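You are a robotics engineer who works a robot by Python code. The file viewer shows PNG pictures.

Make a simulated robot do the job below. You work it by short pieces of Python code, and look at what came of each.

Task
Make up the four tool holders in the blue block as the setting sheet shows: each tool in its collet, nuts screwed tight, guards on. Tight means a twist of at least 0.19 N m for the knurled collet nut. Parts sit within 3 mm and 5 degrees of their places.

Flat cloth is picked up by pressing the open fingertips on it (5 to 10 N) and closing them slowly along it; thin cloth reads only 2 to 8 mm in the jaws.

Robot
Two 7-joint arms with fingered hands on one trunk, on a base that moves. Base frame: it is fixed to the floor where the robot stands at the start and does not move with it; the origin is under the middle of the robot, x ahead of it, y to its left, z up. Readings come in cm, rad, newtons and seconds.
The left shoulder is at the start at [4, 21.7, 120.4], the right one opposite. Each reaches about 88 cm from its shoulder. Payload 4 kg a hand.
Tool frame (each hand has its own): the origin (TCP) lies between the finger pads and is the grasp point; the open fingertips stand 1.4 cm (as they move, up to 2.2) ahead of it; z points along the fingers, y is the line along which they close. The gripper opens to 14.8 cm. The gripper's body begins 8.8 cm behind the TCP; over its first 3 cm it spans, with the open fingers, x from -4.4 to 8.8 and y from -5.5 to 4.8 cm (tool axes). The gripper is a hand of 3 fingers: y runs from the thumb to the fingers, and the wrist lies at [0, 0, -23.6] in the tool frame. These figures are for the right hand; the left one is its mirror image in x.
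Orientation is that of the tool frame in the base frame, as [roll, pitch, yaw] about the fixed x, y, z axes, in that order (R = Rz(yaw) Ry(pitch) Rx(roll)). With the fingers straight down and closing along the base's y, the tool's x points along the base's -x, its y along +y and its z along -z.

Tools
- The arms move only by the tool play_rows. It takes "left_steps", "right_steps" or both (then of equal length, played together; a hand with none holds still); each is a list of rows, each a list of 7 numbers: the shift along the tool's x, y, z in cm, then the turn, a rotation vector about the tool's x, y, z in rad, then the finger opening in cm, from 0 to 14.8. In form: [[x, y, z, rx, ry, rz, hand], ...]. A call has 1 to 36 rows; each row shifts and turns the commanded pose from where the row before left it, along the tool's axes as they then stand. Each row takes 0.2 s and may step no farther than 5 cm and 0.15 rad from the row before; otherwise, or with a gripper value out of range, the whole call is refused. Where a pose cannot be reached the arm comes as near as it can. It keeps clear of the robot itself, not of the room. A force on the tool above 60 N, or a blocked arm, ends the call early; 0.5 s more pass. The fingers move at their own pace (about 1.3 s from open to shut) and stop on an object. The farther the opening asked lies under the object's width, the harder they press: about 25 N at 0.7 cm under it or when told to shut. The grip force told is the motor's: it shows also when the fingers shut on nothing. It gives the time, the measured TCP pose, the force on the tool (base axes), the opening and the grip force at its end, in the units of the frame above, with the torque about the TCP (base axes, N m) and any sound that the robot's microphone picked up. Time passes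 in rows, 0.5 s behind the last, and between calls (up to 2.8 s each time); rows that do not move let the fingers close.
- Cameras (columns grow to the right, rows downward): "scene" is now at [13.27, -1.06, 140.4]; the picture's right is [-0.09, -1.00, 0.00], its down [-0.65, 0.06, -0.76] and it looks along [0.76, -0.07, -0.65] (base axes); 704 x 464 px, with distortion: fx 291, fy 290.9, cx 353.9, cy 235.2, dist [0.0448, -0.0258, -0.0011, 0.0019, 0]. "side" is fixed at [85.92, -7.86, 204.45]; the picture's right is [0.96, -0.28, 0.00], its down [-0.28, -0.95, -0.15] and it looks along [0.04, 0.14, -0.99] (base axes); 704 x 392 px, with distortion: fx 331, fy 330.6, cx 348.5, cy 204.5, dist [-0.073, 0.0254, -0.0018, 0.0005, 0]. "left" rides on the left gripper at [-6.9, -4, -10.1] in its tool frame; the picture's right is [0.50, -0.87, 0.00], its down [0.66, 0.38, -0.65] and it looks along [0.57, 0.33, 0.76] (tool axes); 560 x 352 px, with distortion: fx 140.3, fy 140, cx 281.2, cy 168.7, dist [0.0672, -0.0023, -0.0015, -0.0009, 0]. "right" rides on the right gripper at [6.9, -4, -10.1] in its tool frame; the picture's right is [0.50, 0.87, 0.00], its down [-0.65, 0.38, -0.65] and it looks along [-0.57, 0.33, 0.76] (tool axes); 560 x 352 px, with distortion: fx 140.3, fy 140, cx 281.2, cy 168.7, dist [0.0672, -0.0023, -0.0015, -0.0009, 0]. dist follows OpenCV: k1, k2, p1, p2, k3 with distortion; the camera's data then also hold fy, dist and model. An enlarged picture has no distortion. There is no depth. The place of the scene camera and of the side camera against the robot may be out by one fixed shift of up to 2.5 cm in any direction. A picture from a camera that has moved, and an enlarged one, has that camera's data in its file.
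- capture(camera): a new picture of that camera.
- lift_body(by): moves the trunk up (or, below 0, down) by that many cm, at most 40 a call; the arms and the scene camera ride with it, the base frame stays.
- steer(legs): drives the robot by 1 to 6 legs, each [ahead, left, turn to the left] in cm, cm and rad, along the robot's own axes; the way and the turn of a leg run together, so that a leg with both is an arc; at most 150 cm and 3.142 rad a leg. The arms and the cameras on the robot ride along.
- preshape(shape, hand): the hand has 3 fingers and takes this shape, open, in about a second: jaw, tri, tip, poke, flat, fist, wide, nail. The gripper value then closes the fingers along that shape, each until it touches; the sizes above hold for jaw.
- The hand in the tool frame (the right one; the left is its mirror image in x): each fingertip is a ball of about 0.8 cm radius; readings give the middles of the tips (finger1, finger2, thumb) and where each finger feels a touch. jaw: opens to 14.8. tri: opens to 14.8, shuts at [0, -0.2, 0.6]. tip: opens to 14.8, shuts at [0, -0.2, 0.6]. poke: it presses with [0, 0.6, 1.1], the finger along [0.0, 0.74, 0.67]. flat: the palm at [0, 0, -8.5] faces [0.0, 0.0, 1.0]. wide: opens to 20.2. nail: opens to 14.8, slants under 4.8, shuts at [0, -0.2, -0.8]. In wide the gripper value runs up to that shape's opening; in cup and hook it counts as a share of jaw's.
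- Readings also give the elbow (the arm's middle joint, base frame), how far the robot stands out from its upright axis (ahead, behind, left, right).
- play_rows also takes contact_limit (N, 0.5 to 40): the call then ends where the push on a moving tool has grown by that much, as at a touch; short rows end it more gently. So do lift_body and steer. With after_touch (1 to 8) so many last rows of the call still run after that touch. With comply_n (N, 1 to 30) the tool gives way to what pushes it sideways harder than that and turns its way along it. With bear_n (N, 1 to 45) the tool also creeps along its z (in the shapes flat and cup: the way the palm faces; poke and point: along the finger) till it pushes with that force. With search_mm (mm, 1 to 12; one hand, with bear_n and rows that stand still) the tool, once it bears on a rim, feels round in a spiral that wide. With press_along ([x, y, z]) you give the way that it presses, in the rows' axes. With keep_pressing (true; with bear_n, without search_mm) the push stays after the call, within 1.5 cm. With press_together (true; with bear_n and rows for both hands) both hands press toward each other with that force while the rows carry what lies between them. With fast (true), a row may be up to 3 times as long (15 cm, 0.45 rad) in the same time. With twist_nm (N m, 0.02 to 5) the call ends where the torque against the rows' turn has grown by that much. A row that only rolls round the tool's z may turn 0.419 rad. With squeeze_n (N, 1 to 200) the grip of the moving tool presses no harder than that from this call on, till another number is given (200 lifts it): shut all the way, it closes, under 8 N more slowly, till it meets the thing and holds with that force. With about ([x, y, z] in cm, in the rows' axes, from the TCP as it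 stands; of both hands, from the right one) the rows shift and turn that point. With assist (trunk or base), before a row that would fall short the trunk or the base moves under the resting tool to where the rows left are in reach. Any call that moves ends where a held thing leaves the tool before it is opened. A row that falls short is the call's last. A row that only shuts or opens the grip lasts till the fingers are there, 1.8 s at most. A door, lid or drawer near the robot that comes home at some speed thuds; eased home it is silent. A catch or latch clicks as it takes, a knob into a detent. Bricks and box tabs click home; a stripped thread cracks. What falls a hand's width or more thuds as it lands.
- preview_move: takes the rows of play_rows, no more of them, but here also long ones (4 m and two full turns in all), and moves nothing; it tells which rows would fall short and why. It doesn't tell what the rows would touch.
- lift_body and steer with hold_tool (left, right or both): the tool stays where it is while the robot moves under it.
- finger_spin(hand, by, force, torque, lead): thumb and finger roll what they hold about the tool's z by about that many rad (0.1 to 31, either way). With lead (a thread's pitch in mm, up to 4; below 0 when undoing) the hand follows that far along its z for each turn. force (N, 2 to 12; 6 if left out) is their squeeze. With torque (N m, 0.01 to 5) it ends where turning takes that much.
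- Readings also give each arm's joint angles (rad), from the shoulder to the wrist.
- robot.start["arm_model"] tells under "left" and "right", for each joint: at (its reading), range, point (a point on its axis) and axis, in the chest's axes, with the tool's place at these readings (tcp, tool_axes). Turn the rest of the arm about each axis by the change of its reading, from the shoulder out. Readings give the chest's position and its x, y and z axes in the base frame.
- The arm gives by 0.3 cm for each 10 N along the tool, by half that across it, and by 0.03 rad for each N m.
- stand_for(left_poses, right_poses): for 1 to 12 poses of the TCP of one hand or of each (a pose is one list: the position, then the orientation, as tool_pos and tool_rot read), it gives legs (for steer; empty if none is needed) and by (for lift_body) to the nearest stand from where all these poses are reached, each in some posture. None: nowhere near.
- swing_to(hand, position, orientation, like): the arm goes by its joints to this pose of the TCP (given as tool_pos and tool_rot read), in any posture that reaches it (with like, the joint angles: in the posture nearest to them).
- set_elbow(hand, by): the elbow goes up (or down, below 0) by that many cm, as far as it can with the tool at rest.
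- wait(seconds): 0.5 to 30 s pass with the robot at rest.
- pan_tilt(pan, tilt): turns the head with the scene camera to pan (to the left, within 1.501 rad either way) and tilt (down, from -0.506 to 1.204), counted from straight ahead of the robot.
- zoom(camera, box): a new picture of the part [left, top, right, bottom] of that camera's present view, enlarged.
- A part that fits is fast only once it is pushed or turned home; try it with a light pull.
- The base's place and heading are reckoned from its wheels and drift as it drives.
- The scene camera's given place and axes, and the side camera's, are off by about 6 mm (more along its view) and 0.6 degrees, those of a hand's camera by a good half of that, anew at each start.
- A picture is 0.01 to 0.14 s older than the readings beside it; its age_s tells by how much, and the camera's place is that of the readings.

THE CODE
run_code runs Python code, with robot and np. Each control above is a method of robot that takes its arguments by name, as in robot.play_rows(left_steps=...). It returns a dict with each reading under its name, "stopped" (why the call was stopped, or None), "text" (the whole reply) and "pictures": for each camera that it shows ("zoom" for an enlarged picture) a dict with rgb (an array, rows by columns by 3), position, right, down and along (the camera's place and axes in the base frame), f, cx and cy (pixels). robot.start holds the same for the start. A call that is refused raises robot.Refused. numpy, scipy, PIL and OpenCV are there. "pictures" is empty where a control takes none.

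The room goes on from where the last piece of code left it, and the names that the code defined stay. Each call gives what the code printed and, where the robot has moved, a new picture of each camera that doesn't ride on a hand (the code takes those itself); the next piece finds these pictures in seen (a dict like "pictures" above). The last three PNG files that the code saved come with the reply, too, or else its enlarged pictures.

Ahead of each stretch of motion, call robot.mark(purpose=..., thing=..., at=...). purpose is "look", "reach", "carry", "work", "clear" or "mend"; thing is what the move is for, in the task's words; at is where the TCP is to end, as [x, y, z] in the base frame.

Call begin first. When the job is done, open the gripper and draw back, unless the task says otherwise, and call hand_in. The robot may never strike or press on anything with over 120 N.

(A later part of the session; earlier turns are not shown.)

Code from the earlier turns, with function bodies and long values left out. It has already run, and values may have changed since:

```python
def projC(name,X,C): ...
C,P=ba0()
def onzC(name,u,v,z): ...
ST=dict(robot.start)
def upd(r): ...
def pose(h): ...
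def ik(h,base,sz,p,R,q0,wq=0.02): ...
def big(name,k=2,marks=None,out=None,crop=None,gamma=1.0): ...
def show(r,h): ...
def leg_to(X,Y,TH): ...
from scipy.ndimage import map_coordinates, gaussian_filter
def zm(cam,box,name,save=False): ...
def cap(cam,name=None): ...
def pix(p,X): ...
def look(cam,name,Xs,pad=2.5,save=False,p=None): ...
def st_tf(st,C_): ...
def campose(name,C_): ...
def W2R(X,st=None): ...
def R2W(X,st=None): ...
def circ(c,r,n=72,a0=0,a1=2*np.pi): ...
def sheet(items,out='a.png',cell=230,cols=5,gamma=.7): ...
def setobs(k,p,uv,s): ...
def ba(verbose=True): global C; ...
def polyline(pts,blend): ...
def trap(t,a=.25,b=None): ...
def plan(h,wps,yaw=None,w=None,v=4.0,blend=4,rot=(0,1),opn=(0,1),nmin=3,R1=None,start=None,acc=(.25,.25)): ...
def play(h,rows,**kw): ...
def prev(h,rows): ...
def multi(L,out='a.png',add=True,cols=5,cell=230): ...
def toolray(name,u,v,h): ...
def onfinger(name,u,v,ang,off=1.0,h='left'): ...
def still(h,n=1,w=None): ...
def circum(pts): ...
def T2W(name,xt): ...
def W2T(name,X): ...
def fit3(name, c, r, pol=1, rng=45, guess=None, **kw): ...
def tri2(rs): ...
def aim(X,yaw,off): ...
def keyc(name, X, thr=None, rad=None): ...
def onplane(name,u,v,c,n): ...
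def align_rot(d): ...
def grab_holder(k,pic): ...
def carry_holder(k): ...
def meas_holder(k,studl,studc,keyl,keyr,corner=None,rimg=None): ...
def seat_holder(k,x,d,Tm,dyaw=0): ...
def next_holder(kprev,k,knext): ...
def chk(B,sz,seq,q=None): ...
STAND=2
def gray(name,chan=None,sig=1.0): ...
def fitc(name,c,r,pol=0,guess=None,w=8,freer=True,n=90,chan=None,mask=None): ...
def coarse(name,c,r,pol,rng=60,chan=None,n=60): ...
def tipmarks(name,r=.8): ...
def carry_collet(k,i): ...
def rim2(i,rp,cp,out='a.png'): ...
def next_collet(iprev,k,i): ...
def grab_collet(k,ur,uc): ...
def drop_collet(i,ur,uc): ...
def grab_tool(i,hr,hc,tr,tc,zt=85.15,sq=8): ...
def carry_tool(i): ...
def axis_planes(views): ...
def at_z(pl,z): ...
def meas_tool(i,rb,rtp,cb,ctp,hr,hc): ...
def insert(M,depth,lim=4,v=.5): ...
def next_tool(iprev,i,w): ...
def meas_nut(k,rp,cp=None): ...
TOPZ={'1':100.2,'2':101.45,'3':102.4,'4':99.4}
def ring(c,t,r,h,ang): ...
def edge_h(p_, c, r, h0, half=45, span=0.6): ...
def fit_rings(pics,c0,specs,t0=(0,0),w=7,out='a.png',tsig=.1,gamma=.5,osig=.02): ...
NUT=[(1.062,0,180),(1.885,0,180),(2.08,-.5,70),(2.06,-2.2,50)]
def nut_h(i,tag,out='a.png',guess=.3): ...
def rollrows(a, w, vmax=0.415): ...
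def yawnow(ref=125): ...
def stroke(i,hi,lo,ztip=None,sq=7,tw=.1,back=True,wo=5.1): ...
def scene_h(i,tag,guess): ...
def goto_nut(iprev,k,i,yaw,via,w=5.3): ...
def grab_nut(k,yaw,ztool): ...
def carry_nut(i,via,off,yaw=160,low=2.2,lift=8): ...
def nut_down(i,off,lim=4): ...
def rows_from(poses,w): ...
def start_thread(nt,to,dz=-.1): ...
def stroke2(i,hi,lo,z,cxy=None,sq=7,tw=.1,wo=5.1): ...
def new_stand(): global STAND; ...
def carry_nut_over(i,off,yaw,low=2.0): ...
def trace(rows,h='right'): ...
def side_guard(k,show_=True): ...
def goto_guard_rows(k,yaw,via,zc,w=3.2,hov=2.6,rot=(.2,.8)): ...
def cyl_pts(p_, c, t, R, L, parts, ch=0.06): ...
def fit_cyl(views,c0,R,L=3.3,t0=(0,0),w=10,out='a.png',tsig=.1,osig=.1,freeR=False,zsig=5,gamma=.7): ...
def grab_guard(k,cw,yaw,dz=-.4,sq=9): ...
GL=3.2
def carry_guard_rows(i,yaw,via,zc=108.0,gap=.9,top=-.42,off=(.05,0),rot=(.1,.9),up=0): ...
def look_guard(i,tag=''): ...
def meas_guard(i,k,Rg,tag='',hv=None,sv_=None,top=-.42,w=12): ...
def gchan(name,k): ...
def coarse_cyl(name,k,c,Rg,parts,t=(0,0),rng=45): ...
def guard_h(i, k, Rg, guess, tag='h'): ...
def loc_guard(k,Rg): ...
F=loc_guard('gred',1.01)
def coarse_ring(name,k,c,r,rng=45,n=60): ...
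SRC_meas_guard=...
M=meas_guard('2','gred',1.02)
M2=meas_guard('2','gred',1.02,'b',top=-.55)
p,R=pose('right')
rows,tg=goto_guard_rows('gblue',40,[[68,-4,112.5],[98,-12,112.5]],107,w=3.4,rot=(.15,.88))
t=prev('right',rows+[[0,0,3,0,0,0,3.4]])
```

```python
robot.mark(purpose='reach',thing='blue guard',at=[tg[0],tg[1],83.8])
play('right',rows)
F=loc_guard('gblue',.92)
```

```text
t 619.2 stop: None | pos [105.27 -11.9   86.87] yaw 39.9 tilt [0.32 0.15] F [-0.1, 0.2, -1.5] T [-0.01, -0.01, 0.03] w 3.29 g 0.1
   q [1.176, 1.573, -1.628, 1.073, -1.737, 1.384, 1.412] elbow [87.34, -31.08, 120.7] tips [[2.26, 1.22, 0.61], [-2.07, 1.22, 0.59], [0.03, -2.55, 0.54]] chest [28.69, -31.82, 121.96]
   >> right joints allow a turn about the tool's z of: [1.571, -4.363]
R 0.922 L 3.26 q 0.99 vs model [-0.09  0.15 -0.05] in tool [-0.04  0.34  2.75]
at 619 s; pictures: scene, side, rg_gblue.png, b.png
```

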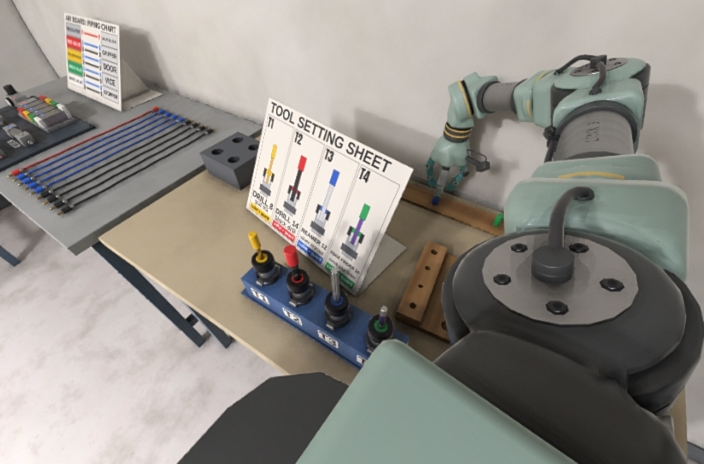

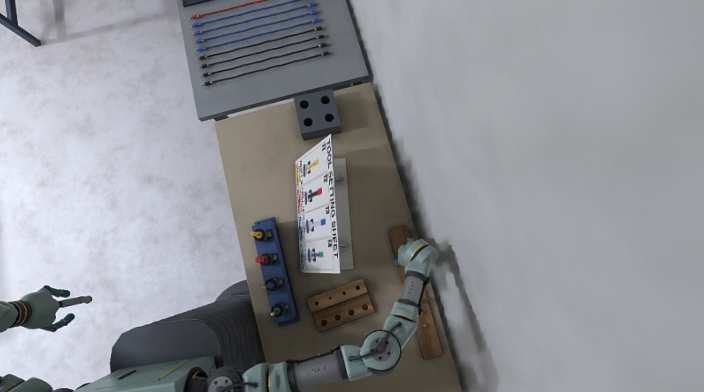

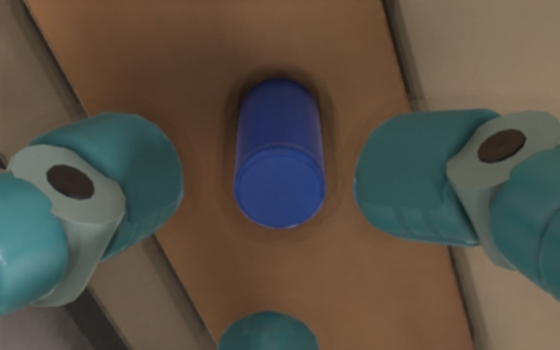

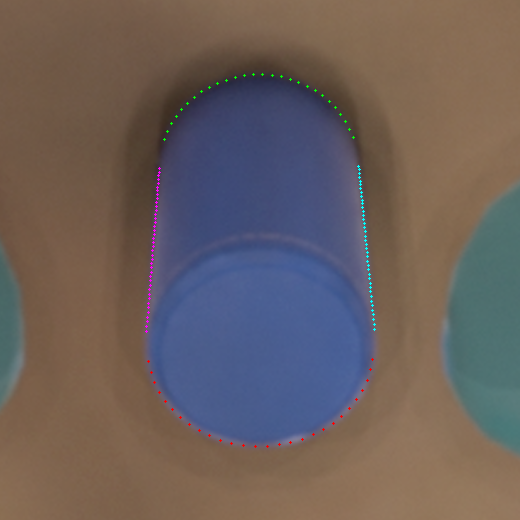

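```python
grab_guard('gblue',F['c'][0],40)
assert abs(circum(ST['right_touch'])[1]-.92)<.2
p,R=pose('right');T=W2R(P['K3'])
robot.mark(purpose='carry',thing='blue guard onto the T3 reamer',at=[T[0],T[1],102.2])
rows=plan('right',[p+[0,0,4],p+[-4,-1,10]],yaw=43,v=2.5,blend=2.5,rot=(.3,1),acc=(.35,.35))
assert 'every row is in reach' in prev('right',rows)
play('right',rows)
r=robot.steer(legs=[[-16,0,0]]);show(r,'right');print(r['robot x, y, heading'])
new_stand();print(STAND,C['st'][STAND])
for i in'1234': look('scene','cS'+i,[W2R(P['K'+i])],3.2)
it=[]
for i,k in zip('1234',['gyel','gred','gblue','ggreen']):
    f=fit_rings(['cS'+i],coarse_ring('cS'+i,k,P['K'+i]-[0,0,.03],1.04,rng=70),NUT[:2],w=6,out=None,tsig=.002);c=onzC('cS'+i,*projC('cS'+i,f[0][0],C),P['K'+i][2]-.03);print(i,np.round(c-P['K'+i],2),round(f[2],2))
    it.append(('cS'+i,i,[projC('cS'+i,circ(f[0][0],r_,50),C) for r_ in(1.062,1.885)]))
sheet(it,'a.png',cell=300,gamma=.5)
```

```text
preview(4 rows): every row is in reach
right fingertips at the last pose, as now bent (base frame): [[102.4, -12.0, 83.2], [105.8, -9.3, 83.2], [106.6, -13.5, 83.2]]
t 621.7 stop: None | pos [105.23 -11.59  83.92] yaw 39.9 tilt [-0.29 -0.36] F [0.2, 0.5, -0.4] T [-0.04, -0.04, 0.01] w 1.33 g 9.1
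   q [1.11, 1.518, -1.665, 1.011, -1.634, 1.295, 1.407] elbow [87.13, -29.67, 119.71] tips [[1.35, 0.82, 0.56], [-1.31, 0.69, 0.64], [0.03, -1.3, 0.59]] chest [28.69, -31.81, 121.96]
   >> right_touch: [[0.89, 0.64, 0.6], [-0.82, 0.51, 0.59], [0.02, -0.79, 0.62]] | right joints allow a turn about the tool's z of: [1.571, -4.363]
(array([0.07, 0.16]), 0.95)
preview(7 rows): every row is in reach
right fingertips at the last pose, as now bent (base frame): [[99.5, -12.9, 93.2], [101.4, -11.2, 93.2], [101.9, -13.6, 93.2]]
t 623.7 stop: None | pos [100.83 -12.51  93.65] yaw 43.2 tilt [0.02 0.14] F [-0.2, -0.4, 0.2] T [-0.01, 0.02, 0.0] w 1.33 g 8.6
   q [1.25, 1.731, -1.47, 1.405, -1.969, 1.625, 1.471] elbow [86.67, -36.5, 122.97] tips [[1.35, 0.82, 0.56], [-1.31, 0.69, 0.64], [0.03, -1.3, 0.59]] chest [28.8, -31.92, 121.7]
   >> right_touch: [[0.79, 0.57, 0.66], [-0.81, 0.48, 0.61], [0.02, -0.79, 0.65]] | right joints allow a turn about the tool's z of: [1.571, -4.363]
t 626.0 stop: None | pos [ 99.3  -28.13  93.77] yaw 43.4 tilt [0.1  0.14] F [-0.2, 0.0, 0.1] T [-0.01, -0.03, 0.0] w 1.34 g 9.2
   q [1.25, 1.73, -1.468, 1.403, -1.969, 1.627, 1.471] elbow [85.34, -52.15, 122.81] tips [[1.35, 0.82, 0.56], [-1.31, 0.69, 0.64], [0.03, -1.3, 0.59]] chest [27.16, -47.76, 121.71]
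   >> right_touch: [[0.78, 0.6, 0.6], [-0.71, 0.51, 0.59], [0.0, -0.78, 0.58]]
[26.81, -48.2, 1.481]
4 [-0.06179973  0.13203918 -0.02114402]
1 [-0.24  0.11 -0.03] 0.81
2 [-0.07  0.08 -0.03] 0.76
3 [-0.11  0.08 -0.03] 0.76
4 [-0.12  0.14 -0.03] 0.84
at 626 s; pictures: scene, side, rh_gblue.png, a.png
```

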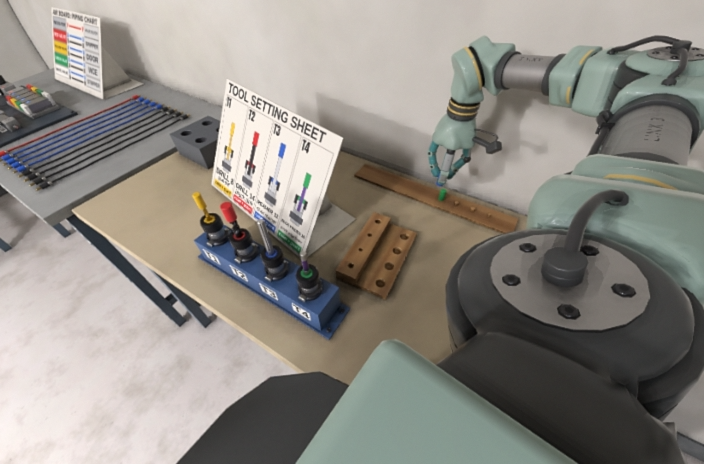

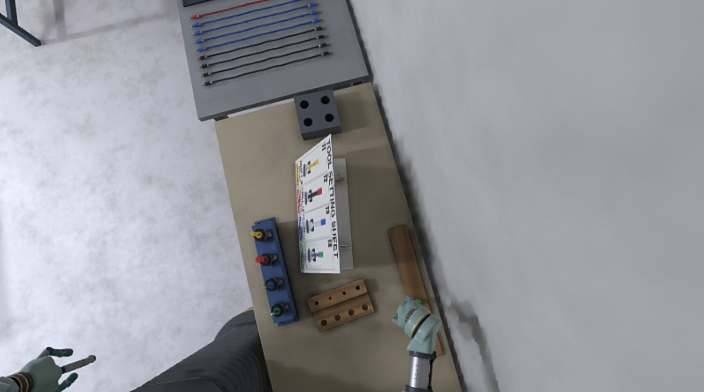

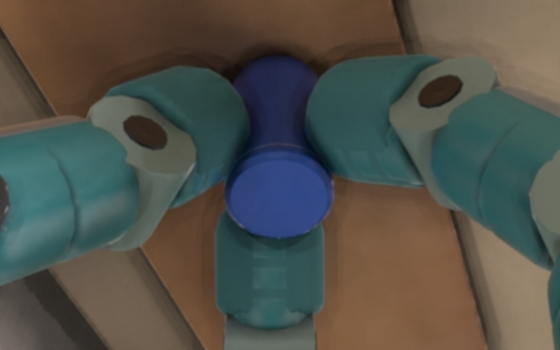

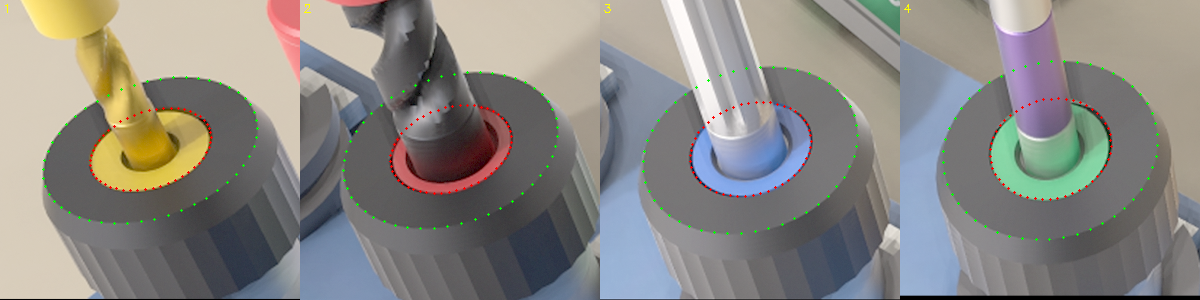

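```python
C['st'][STAND][:2]+=[.1,-.11]
rows,tg=carry_guard_rows('3',128,[[80,-22,106.5]],zc=110,top=-.3,off=(.07,.1))
t=prev('right',rows+[[0,0,4,0,0,0,0]]);tr=trace(rows);print(np.round(tr,1))
assert 'every row is in reach' in t
print('nearest to sheet corner',np.min(np.linalg.norm(np.array(tr)[:,:2]-W2R(P['sh_tr'])[:2],axis=1)))
robot.mark(purpose='carry',thing='blue guard onto the T3 reamer',at=[tg[0],tg[1],102.2])
play('right',rows)
M=meas_guard('3','gblue',.92,top=-.3)
```

```text
preview(19 rows): every row is in reach
right fingertips at the last pose, as now bent (base frame): [[59.1, -10.7, 101.6], [57.6, -8.6, 101.6], [60.0, -8.3, 101.6]]
[[ 99.  -28.   94.   43. ]
 [ 98.  -27.7  94.6  43. ]
 [ 96.5 -27.2  95.6  45. ]
 [ 94.3 -26.5  97.1  50. ]
 [ 91.5 -25.6  98.9  56. ]
 [ 88.1 -24.6 101.1  64. ]
 [ 84.7 -23.4 103.2  71. ]
 [ 81.2 -21.9 105.   78. ]
 [ 77.6 -20.2 106.4  86. ]
 [ 74.  -18.2 107.4  93. ]
 [ 70.5 -16.1 108.1 100. ]
 [ 67.  -13.9 108.7 108. ]
 [ 63.9 -12.  109.2 115. ]
 [ 61.4 -10.5 109.6 122. ]
 [ 59.5  -9.3 109.  126. ]
 [ 59.   -9.  107.5 128. ]
 [ 59.   -9.  106.5 128. ]
 [ 59.   -9.  106.2 128. ]]
nearest to sheet corner 10.43850746524052
t 630.7 stop: None | pos [ 58.98  -9.19 106.26] yaw 127.9 tilt [-0.24  0.25] F [-0.8, 0.3, -0.5] T [0.04, 0.0, 0.0] w 1.34 g 8.5
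   q [1.494, 0.979, -1.182, 2.072, -2.354, 2.386, 1.016] elbow [79.8, -26.33, 121.56] tips [[1.35, 0.82, 0.56], [-1.31, 0.69, 0.64], [0.03, -1.3, 0.59]] chest [27.06, -47.72, 121.86]
   >> right_touch: [[0.8, 0.59, 0.64], [-0.77, 0.51, 0.61], [0.04, -0.8, 0.62]] | right joints allow a turn about the tool's z of: [2.269, -4.189]
nut vs model [array([ 0.05, -0.03, -0.03]), array([-0.01, -0.11, -0.03])] 0.77
q 0.93 lean deg [ 0.87 -0.76] shift [0.021 0.113] bottom [ 59.78  -9.94 103.16] gap 0.76 cam diff [-0.3  -0.31  0.05] top in tool [ 0.18  0.   -0.36]
at 631 s; pictures: scene, side, b.png, a.png
```

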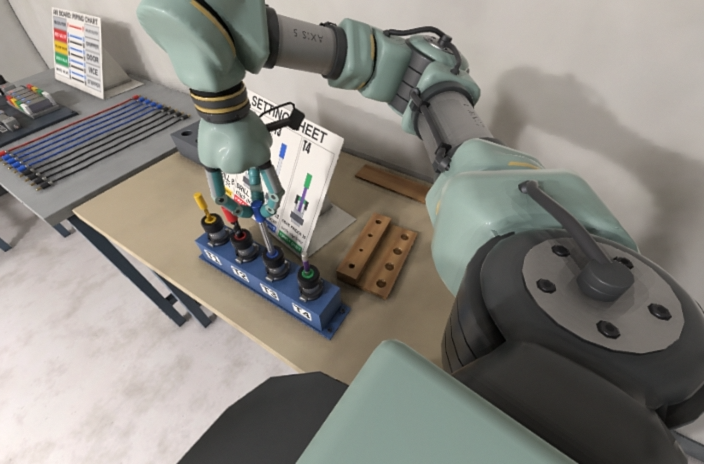

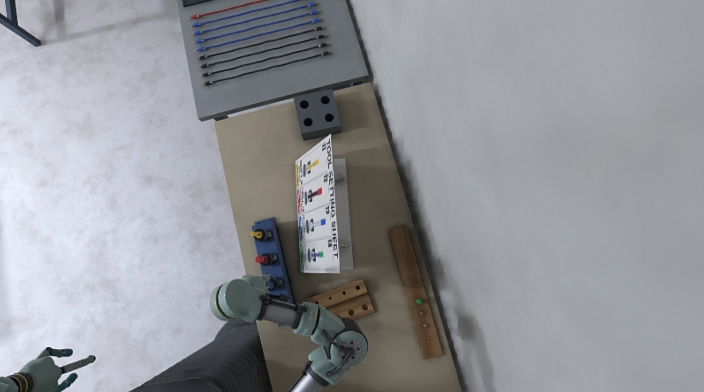

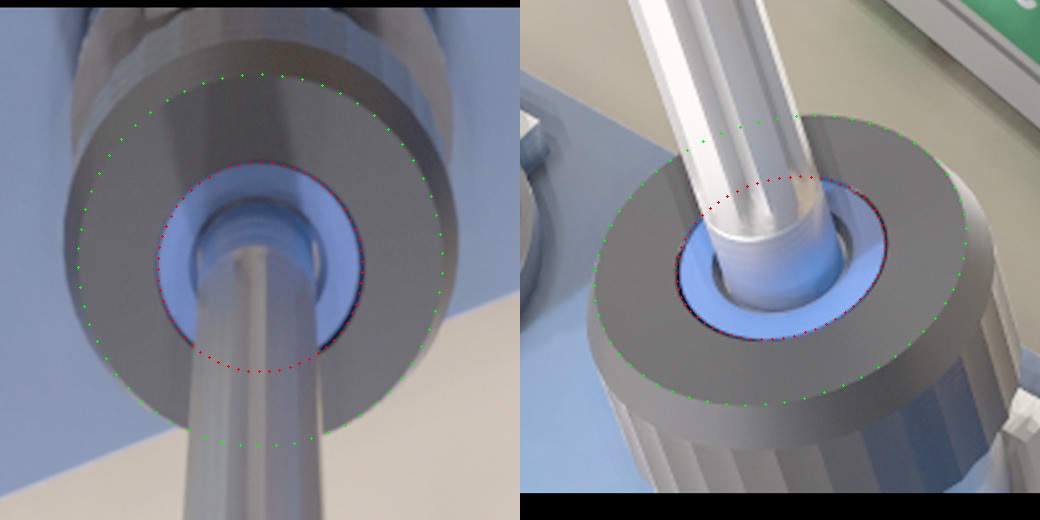

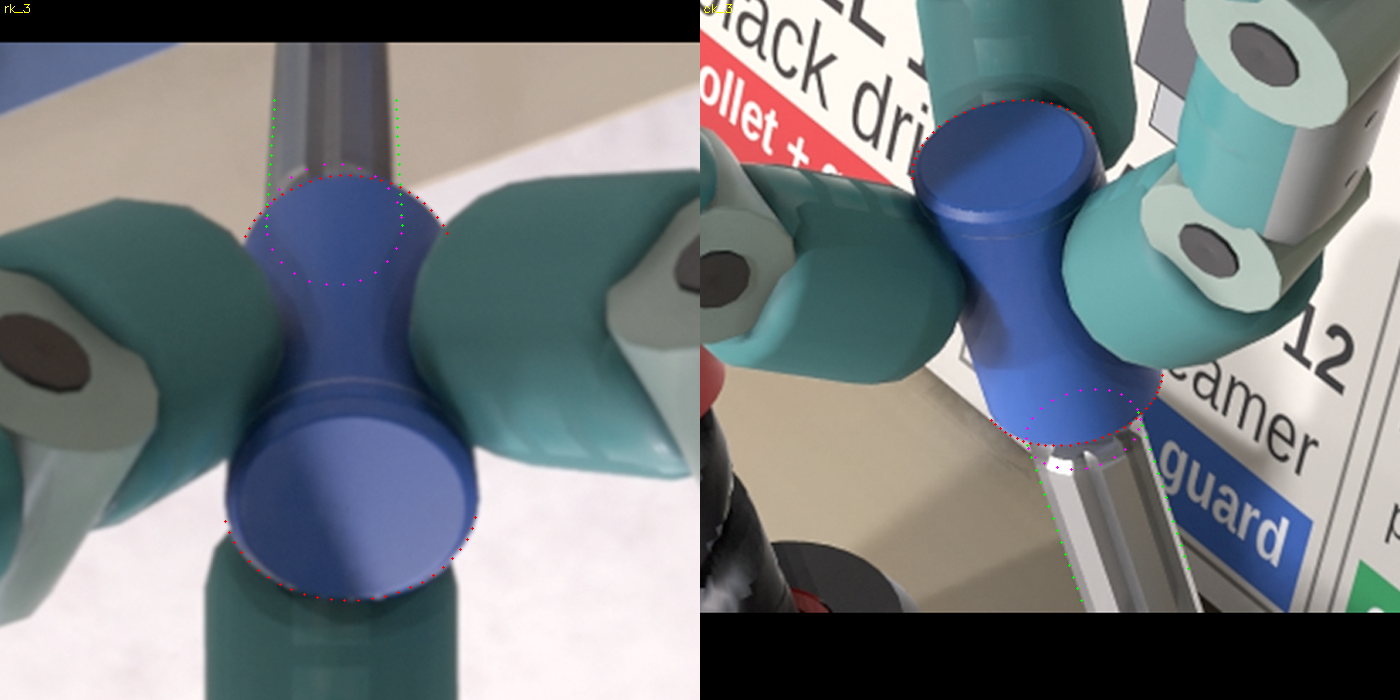

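```python
dep=insert(M,3.45,lim=5,v=.5)
M2=meas_guard('3','gblue',.92,'b',top=-.5);print('over tool top',M2['a'][2]+GL-TOPZ['3'])
```

```text
t 633.5 stop: None | pos [ 58.95  -8.97 102.39] yaw 128.0 tilt [ 0.84 -0.36] F [-0.7, -0.5, 4.8] T [-0.02, 0.01, 0.01] w 1.37 g 9.0
   q [1.407, 0.974, -1.203, 2.08, -2.396, 2.316, 1.054] elbow [79.57, -26.22, 119.31] tips [[1.35, 0.82, 0.56], [-1.21, 0.82, 0.5], [0.02, -1.31, 0.48]] chest [27.03, -47.76, 121.87]
   >> right_touch: [[0.77, 0.65, 0.53], [-0.8, 0.51, 0.52], [-0.01, -0.72, 0.5]] | right joints allow a turn about the tool's z of: [2.269, -4.363]
depth in 3.11 xy off [-0.    0.07]
nut vs model [array([-0.08,  0.13, -0.03]), array([-0.02, -0.11, -0.03])] 0.77
q 0.95 lean deg [0.39 0.14] shift [ 0.002 -0.034] bottom [59.76 -9.73 99.39] gap -3.01 cam diff [-0.18 -0.42  0.04] top in tool [ 0.04 -0.   -0.44]
over tool top 0.18973958917445088
at 633 s; pictures: scene, side, b.png, a.png
```

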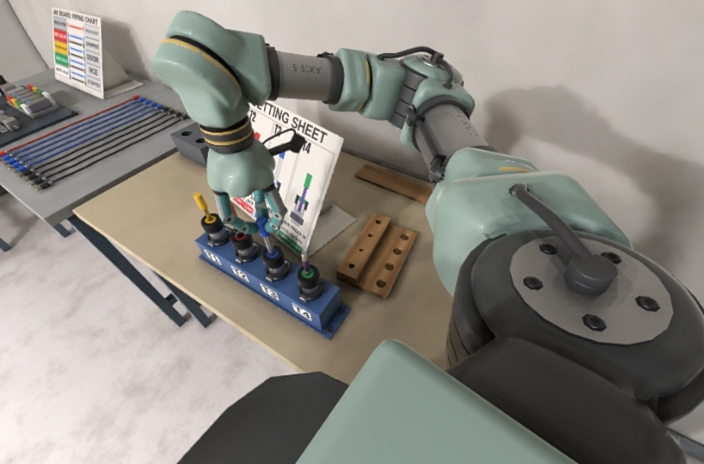

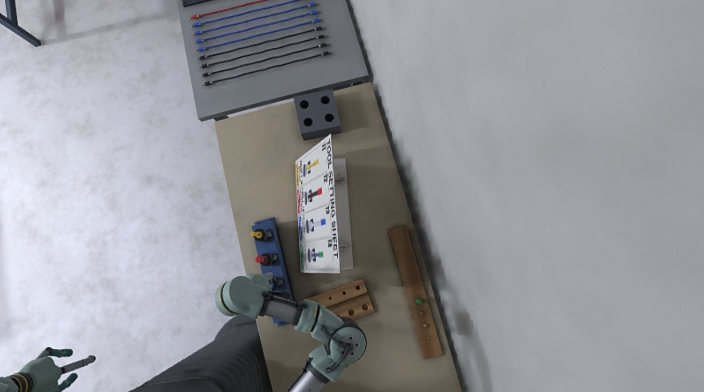

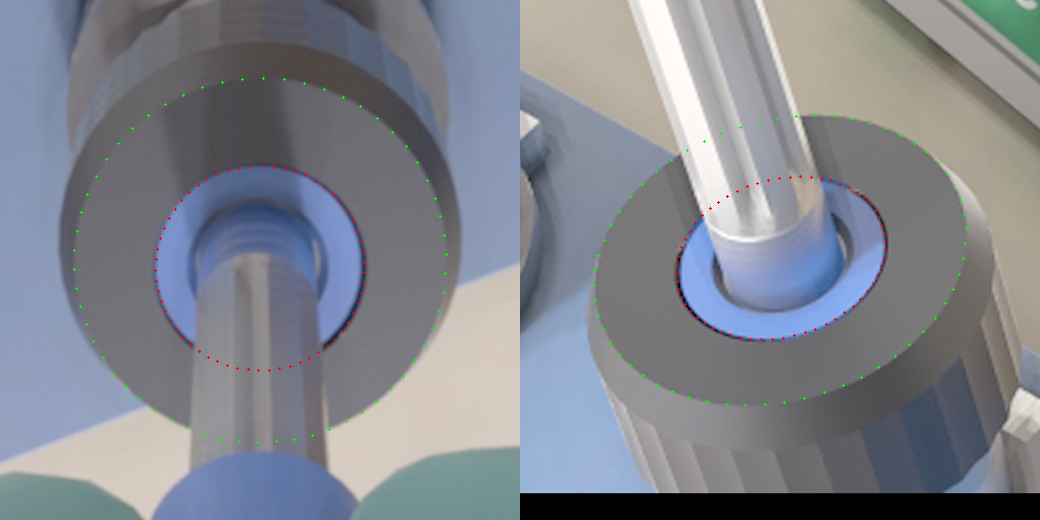

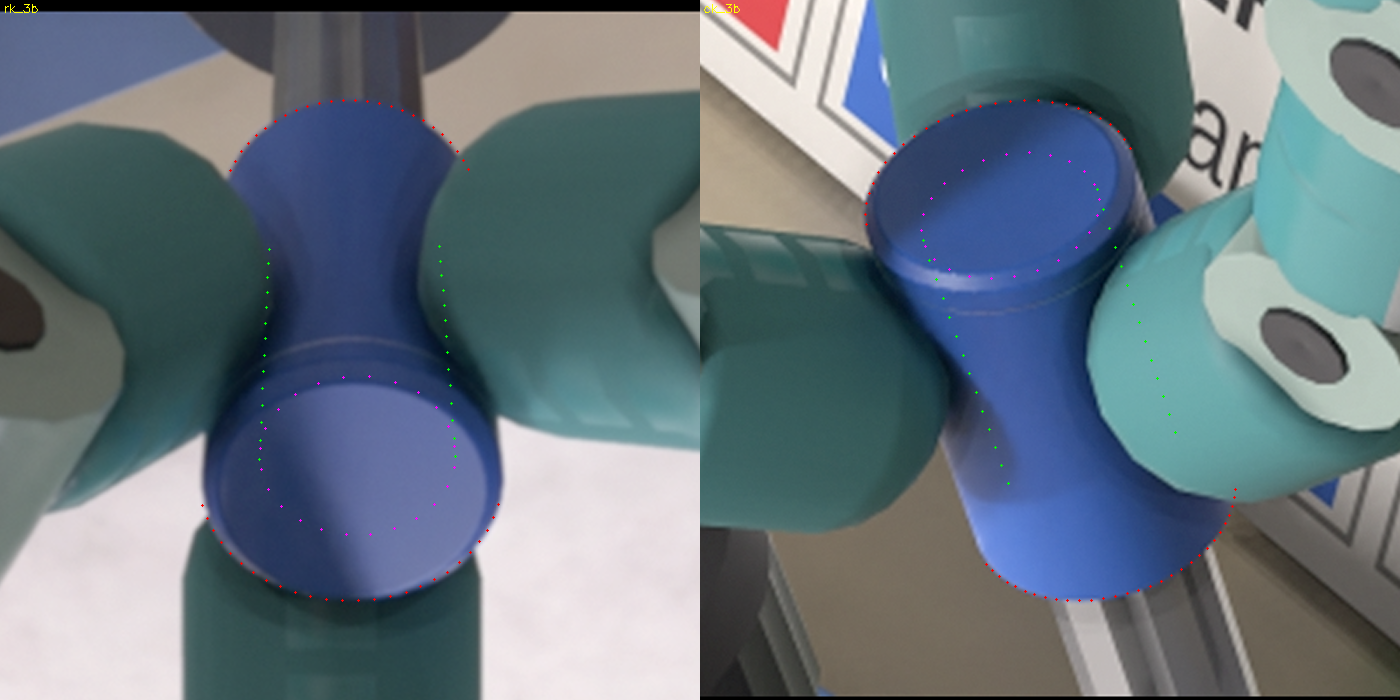

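```python
p,R=pose('right');robot.mark(purpose='clear',thing='blue guard on T3',at=[p[0],p[1],108])
play('right',still('right',1,3.4))
guard_h('3','gblue',.92,.2)
rows,tg=goto_guard_rows('ggreen',40,[[80,-22.5,106.5]],108,w=3.3,rot=(.15,.88))
t=prev('right',rows+[[0,0,3,0,0,0,3.3]]);tr=np.array(trace(rows));print(np.round(tr,1))
print('nearest to sheet corner',np.min(np.linalg.norm(tr[:,:2]-W2R(P['sh_tr'])[:2],axis=1)))
assert 'every row is in reach' in t
robot.mark(purpose='reach',thing='green guard',at=[tg[0],tg[1],83.8])
play('right',rows)
F=loc_guard('ggreen',.82)
```

```text
t 635.5 stop: None | pos [ 58.98  -8.95 102.38] yaw 128.0 tilt [ 0.87 -0.41] F [1.1, 0.1, -0.4] T [0.02, 0.0, 0.01] w 3.46 g 0.0
   q [1.408, 0.972, -1.204, 2.079, -2.395, 2.318, 1.054] elbow [79.57, -26.22, 119.31] tips [[2.18, 1.28, 0.58], [-2.17, 1.17, 0.64], [0.01, -2.44, 0.56]] chest [27.06, -47.72, 121.86]
   >> right joints allow a turn about the tool's z of: [2.269, -4.363]
guard top over tool top 0.25 off axis 0.01 q 0.98
preview(24 rows): every row is in reach
right fingertips at the last pose, as now bent (base frame): [[103.0, -29.0, 82.8], [106.4, -26.4, 82.8], [107.1, -30.5, 82.8]]
[[ 59.   -9.  102.7 128. ]
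 [ 59.   -9.  103.6 128. ]
 [ 59.   -9.  105.1 128. ]
 [ 59.3  -9.2 107.1 128. ]
 [ 61.4 -10.5 107.8 126. ]
 [ 64.2 -12.3 107.6 122. ]
 [ 67.4 -14.4 107.4 116. ]
 [ 70.9 -16.6 107.2 109. ]
 [ 74.4 -18.8 106.8 103. ]
 [ 78.  -20.7 106.1  96. ]
 [ 81.6 -22.3 105.1  90. ]
 [ 85.3 -23.7 103.7  83. ]
 [ 88.9 -24.7 102.   76. ]
 [ 92.5 -25.5 100.1  70. ]
 [ 96.1 -26.4  98.3  63. ]
 [ 99.5 -27.2  96.6  57. ]
 [102.3 -27.9  95.   50. ]
 [104.2 -28.3  93.   45. ]
 [105.  -28.5  90.8  41. ]
 [105.3 -28.5  89.   40. ]
 [105.4 -28.5  87.8  40. ]
 [105.5 -28.5  87.   40. ]
 [105.6 -28.5  86.7  40. ]]
nearest to sheet corner 10.73744697188311
t 641.4 stop: None | pos [105.49 -28.67  86.32] yaw 40.0 tilt [-0.2  -0.21] F [0.1, -0.3, -0.3] T [0.01, 0.03, 0.01] w 3.44 g 0.1
   q [1.105, 1.536, -1.583, 0.934, -1.681, 1.4, 1.292] elbow [85.51, -45.87, 119.95] tips [[2.12, 1.33, 0.56], [-2.11, 1.29, 0.64], [0.11, -2.56, 0.59]] chest [27.21, -47.8, 121.84]
   >> right joints allow a turn about the tool's z of: [1.571, -4.189]
R 0.822 L 3.24 q 0.96 vs model [ 0.09  0.   -0.03] in tool [-0.28 -0.    2.2 ]
at 641 s; pictures: scene, side, a.png, rg_ggreen.png, b.png
```

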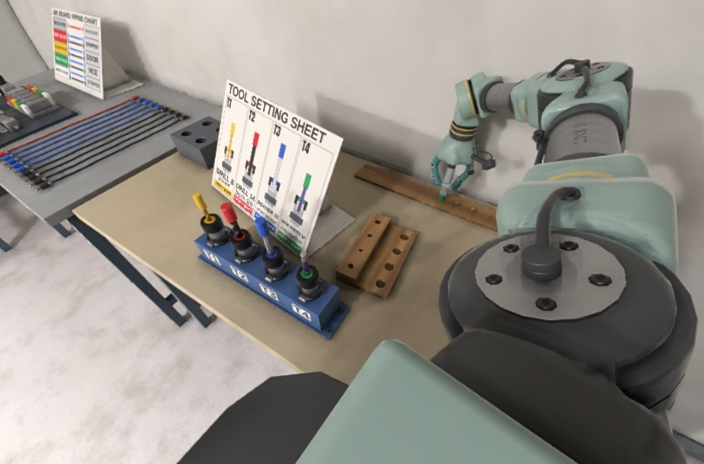

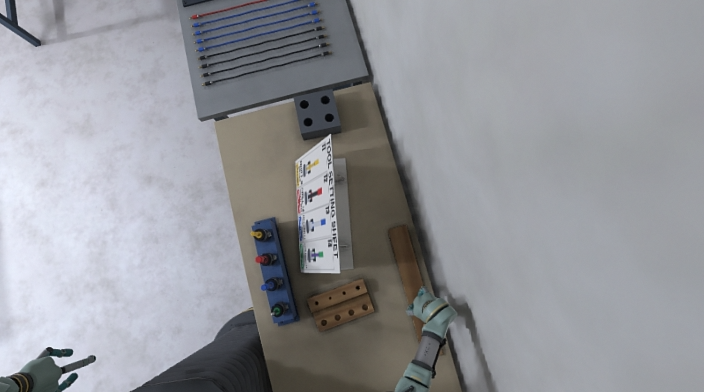

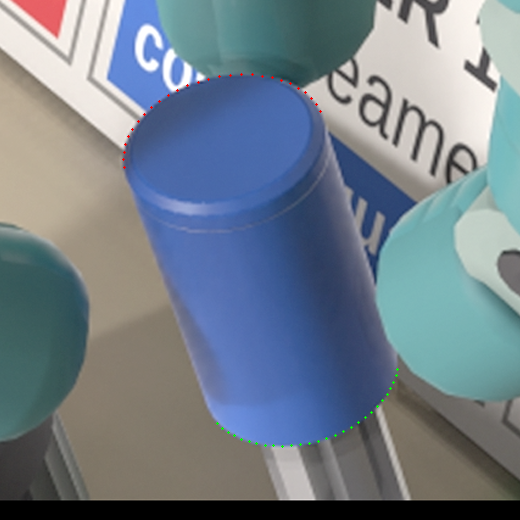

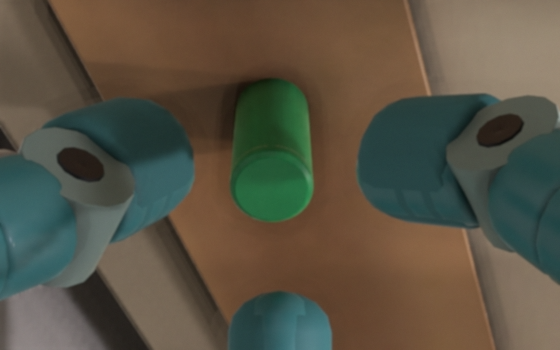

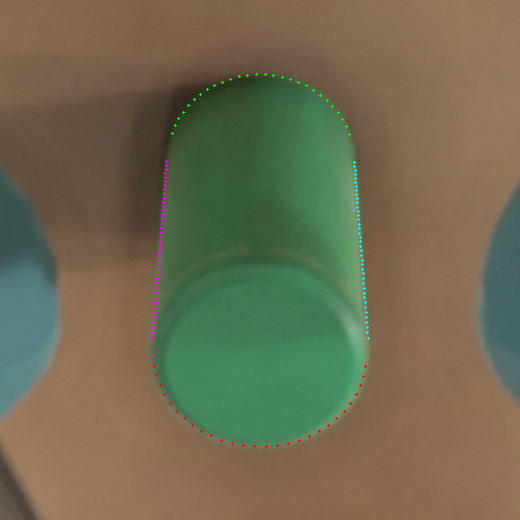

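```python
grab_guard('ggreen',F['c'][0],40)
cc=circum(ST['right_touch']);assert abs(cc[1]-.82)<.2
rows,tg=carry_guard_rows('4',122,[[82,-23.5,104]],zc=106.8,top=-.4,off=(.06,.03),up=6)
t=prev('right',rows+[[0,0,4,0,0,0,0]]);print(np.round(trace(rows),1))
assert 'every row is in reach' in t
robot.mark(purpose='carry',thing='green guard onto the T4 edge finder',at=[tg[0],tg[1],99.2])
play('right',rows)
M=meas_guard('4','ggreen',.82,top=-.4)
```

```text
preview(4 rows): every row is in reach
right fingertips at the last pose, as now bent (base frame): [[103.2, -28.7, 83.2], [106.4, -26.0, 83.2], [107.3, -30.3, 83.2]]
t 644.0 stop: None | pos [105.68 -28.32  83.7 ] yaw 40.1 tilt [0.23 0.08] F [0.5, -0.5, 0.1] T [0.0, -0.01, -0.01] w 1.42 g 8.4
   q [1.042, 1.491, -1.604, 0.878, -1.592, 1.316, 1.29] elbow [85.29, -44.63, 118.77] tips [[1.11, 0.6, 0.56], [-1.22, 0.68, 0.51], [-0.05, -1.45, 0.61]] chest [27.21, -47.79, 121.84]
   >> right_touch: [[0.63, 0.27, 0.61], [-0.8, 0.32, 0.49], [-0.04, -0.91, 0.49]] | right joints allow a turn about the tool's z of: [1.571, -4.189]
(array([-0.1, -0.1]), 0.82)
preview(23 rows): every row is in reach
right fingertips at the last pose, as now bent (base frame): [[59.0, -18.8, 98.7], [57.7, -16.9, 98.8], [60.2, -16.7, 98.8]]
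[[105.7 -28.3  84.   40. ]
 [105.7 -28.3  84.9  40. ]
 [105.7 -28.3  86.4  41. ]
 [105.5 -28.3  88.6  43. ]
 [103.9 -28.   90.7  47. ]
 [101.1 -27.4  92.5  52. ]
 [ 97.8 -26.7  94.4  58. ]
 [ 94.4 -26.   96.5  64. ]
 [ 91.  -25.3  98.5  69. ]
 [ 87.6 -24.6 100.5  75. ]
 [ 84.  -23.8 102.1  81. ]
 [ 80.3 -23.  103.5  87. ]
 [ 76.5 -22.1 104.5  93. ]
 [ 72.7 -21.1 105.1  98. ]
 [ 68.9 -20.1 105.6 104. ]
 [ 65.7 -19.3 106.  110. ]
 [ 62.9 -18.6 106.3 116. ]
 [ 60.6 -18.  106.4 119. ]
 [ 59.3 -17.6 105.4 121. ]
 [ 59.  -17.6 104.1 122. ]
 [ 58.9 -17.6 103.4 122. ]
 [ 58.9 -17.6 103.1 122. ]]
t 649.7 stop: None | pos [ 59.   -17.33 103.36] yaw 121.8 tilt [-0.19  0.02] F [0.2, -0.8, -0.4] T [0.01, 0.0, 0.01] w 1.38 g 6.0
   q [1.332, 1.117, -1.058, 2.381, -2.295, 2.342, 1.309] elbow [81.9, -30.83, 119.11] tips [[1.11, 0.6, 0.56], [-1.28, 0.69, 0.59], [-0.05, -1.45, 0.61]] chest [27.08, -47.78, 121.82]
   >> right_touch: [[0.39, 0.32, 0.55], [-0.75, 0.27, 0.52], [-0.07, -0.87, 0.57]] | right joints allow a turn about the tool's z of: [2.094, -4.538]
nut vs model [array([ 0.01, -0.  , -0.03]), array([-0.03, -0.05, -0.03])] 0.58
q 0.92 lean deg [-0.24 -0.39] shift [-0.125 -0.381] bottom [ 59.74 -17.97 100.32] gap 0.92 cam diff [-0.28 -0.22  0.16] top in tool [ 0.08 -0.1  -0.36]
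at 650 s; pictures: scene, side, rh_ggreen.png, b.png, a.png
```

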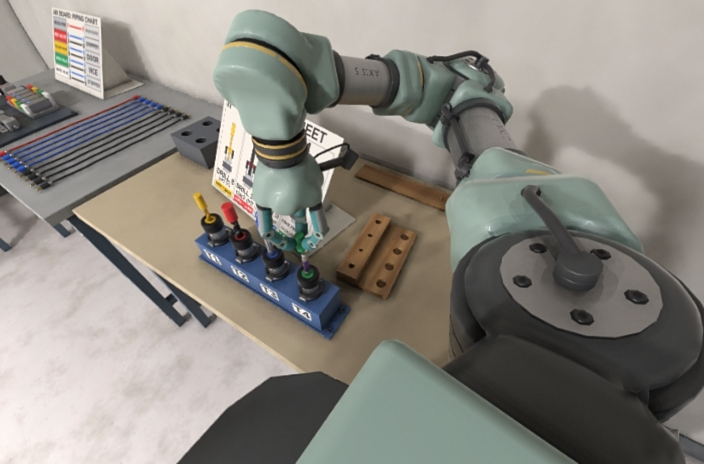

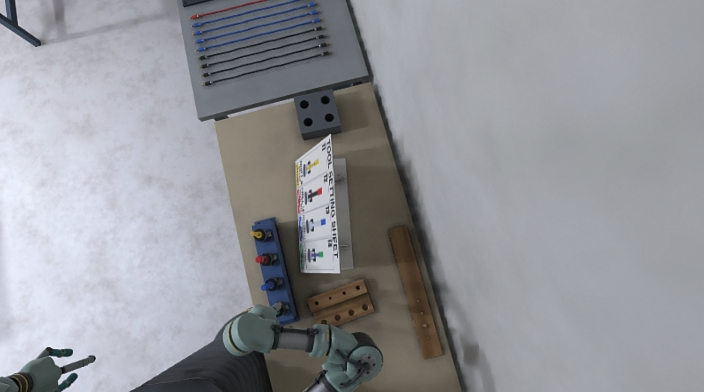

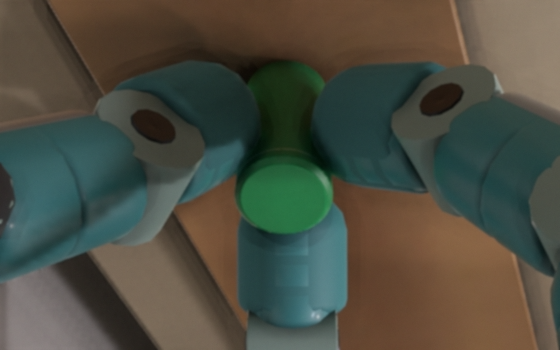

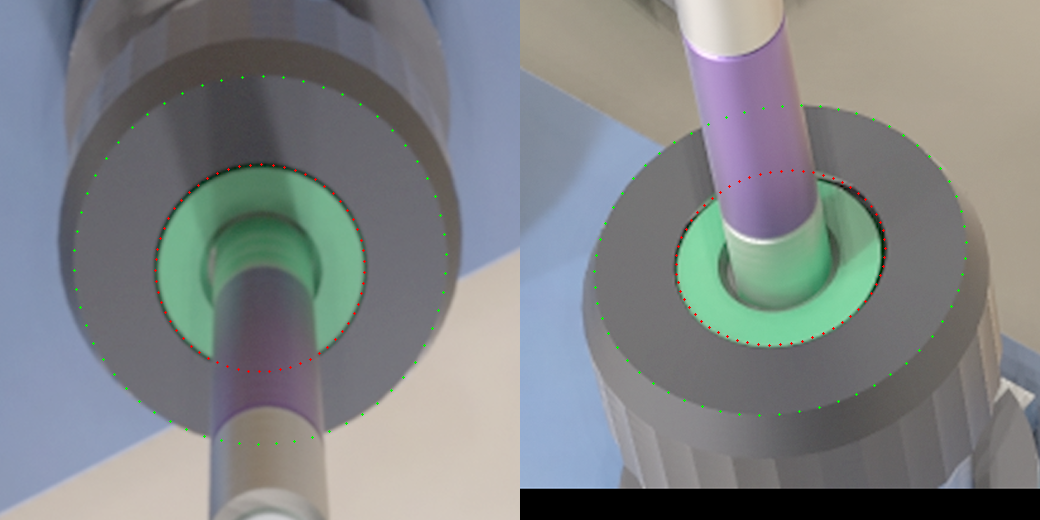

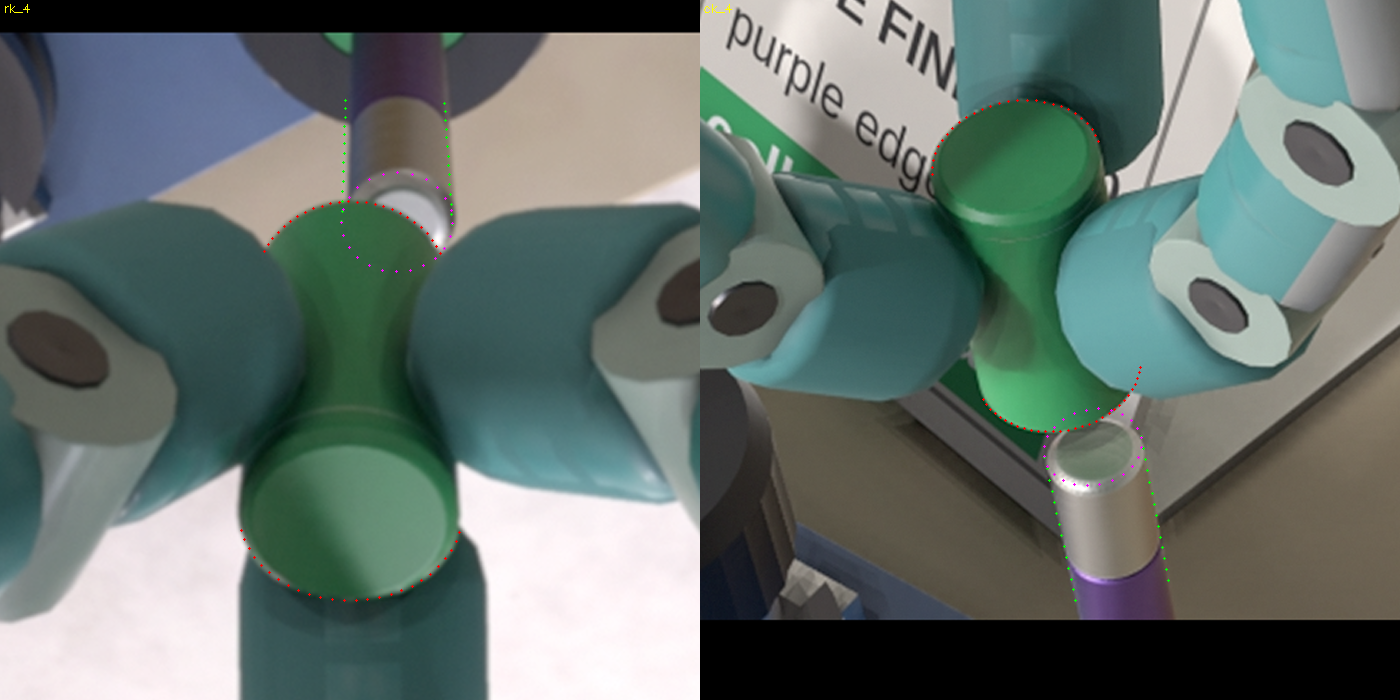

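```python
M['dl']=M['dl']*1.08
dep=insert(M,3.5,lim=5,v=.5)
M2=meas_guard('4','ggreen',.82,'b',top=-.5);print('over tool top',M2['a'][2]+GL-TOPZ['4'])
```

```text
t 652.9 stop: stopped in row 12 (right hand): the force on the tool changed by as much as was asked; the commanded pose now lies on the row's line, as far along as the tool got | pos [ 58.96 -17.94  99.17] yaw 121.7 tilt [-0.4  -0.72] F [-0.3, -0.1, 3.5] T [0.02, -0.01, -0.01] w 1.5 g 8.1
   q [1.21, 1.129, -1.079, 2.402, -2.346, 2.246, 1.356] elbow [82.3, -32.36, 116.62] tips [[1.15, 0.59, 0.53], [-1.19, 0.67, 0.49], [-0.05, -1.43, 0.44]] chest [27.08, -47.78, 121.82]
   >> right_touch: [[0.55, 0.29, 0.51], [-0.85, 0.34, 0.57], [-0.12, -0.93, 0.47]] | right joints allow a turn about the tool's z of: [2.094, -4.538] | stopped in row 12 (right hand): the force on the tool changed by as much as was asked; the commanded pose now lies on the row's line, as far along as the tool got
depth in 3.27 xy off [ 0.07 -0.22]
nut vs model [array([ 0.03,  0.18, -0.03]), array([-0.05, -0.06, -0.03])] 0.61
q 0.89 lean deg [-0.24 -0.51] shift [-0.02   0.102] bottom [ 59.65 -18.33  96.33] gap -3.07 cam diff [-0.43 -0.45  0.26] top in tool [-0.15 -0.24 -0.7 ]
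over tool top 0.1299624050360535
at 653 s; pictures: scene, side, b.png, a.png
```

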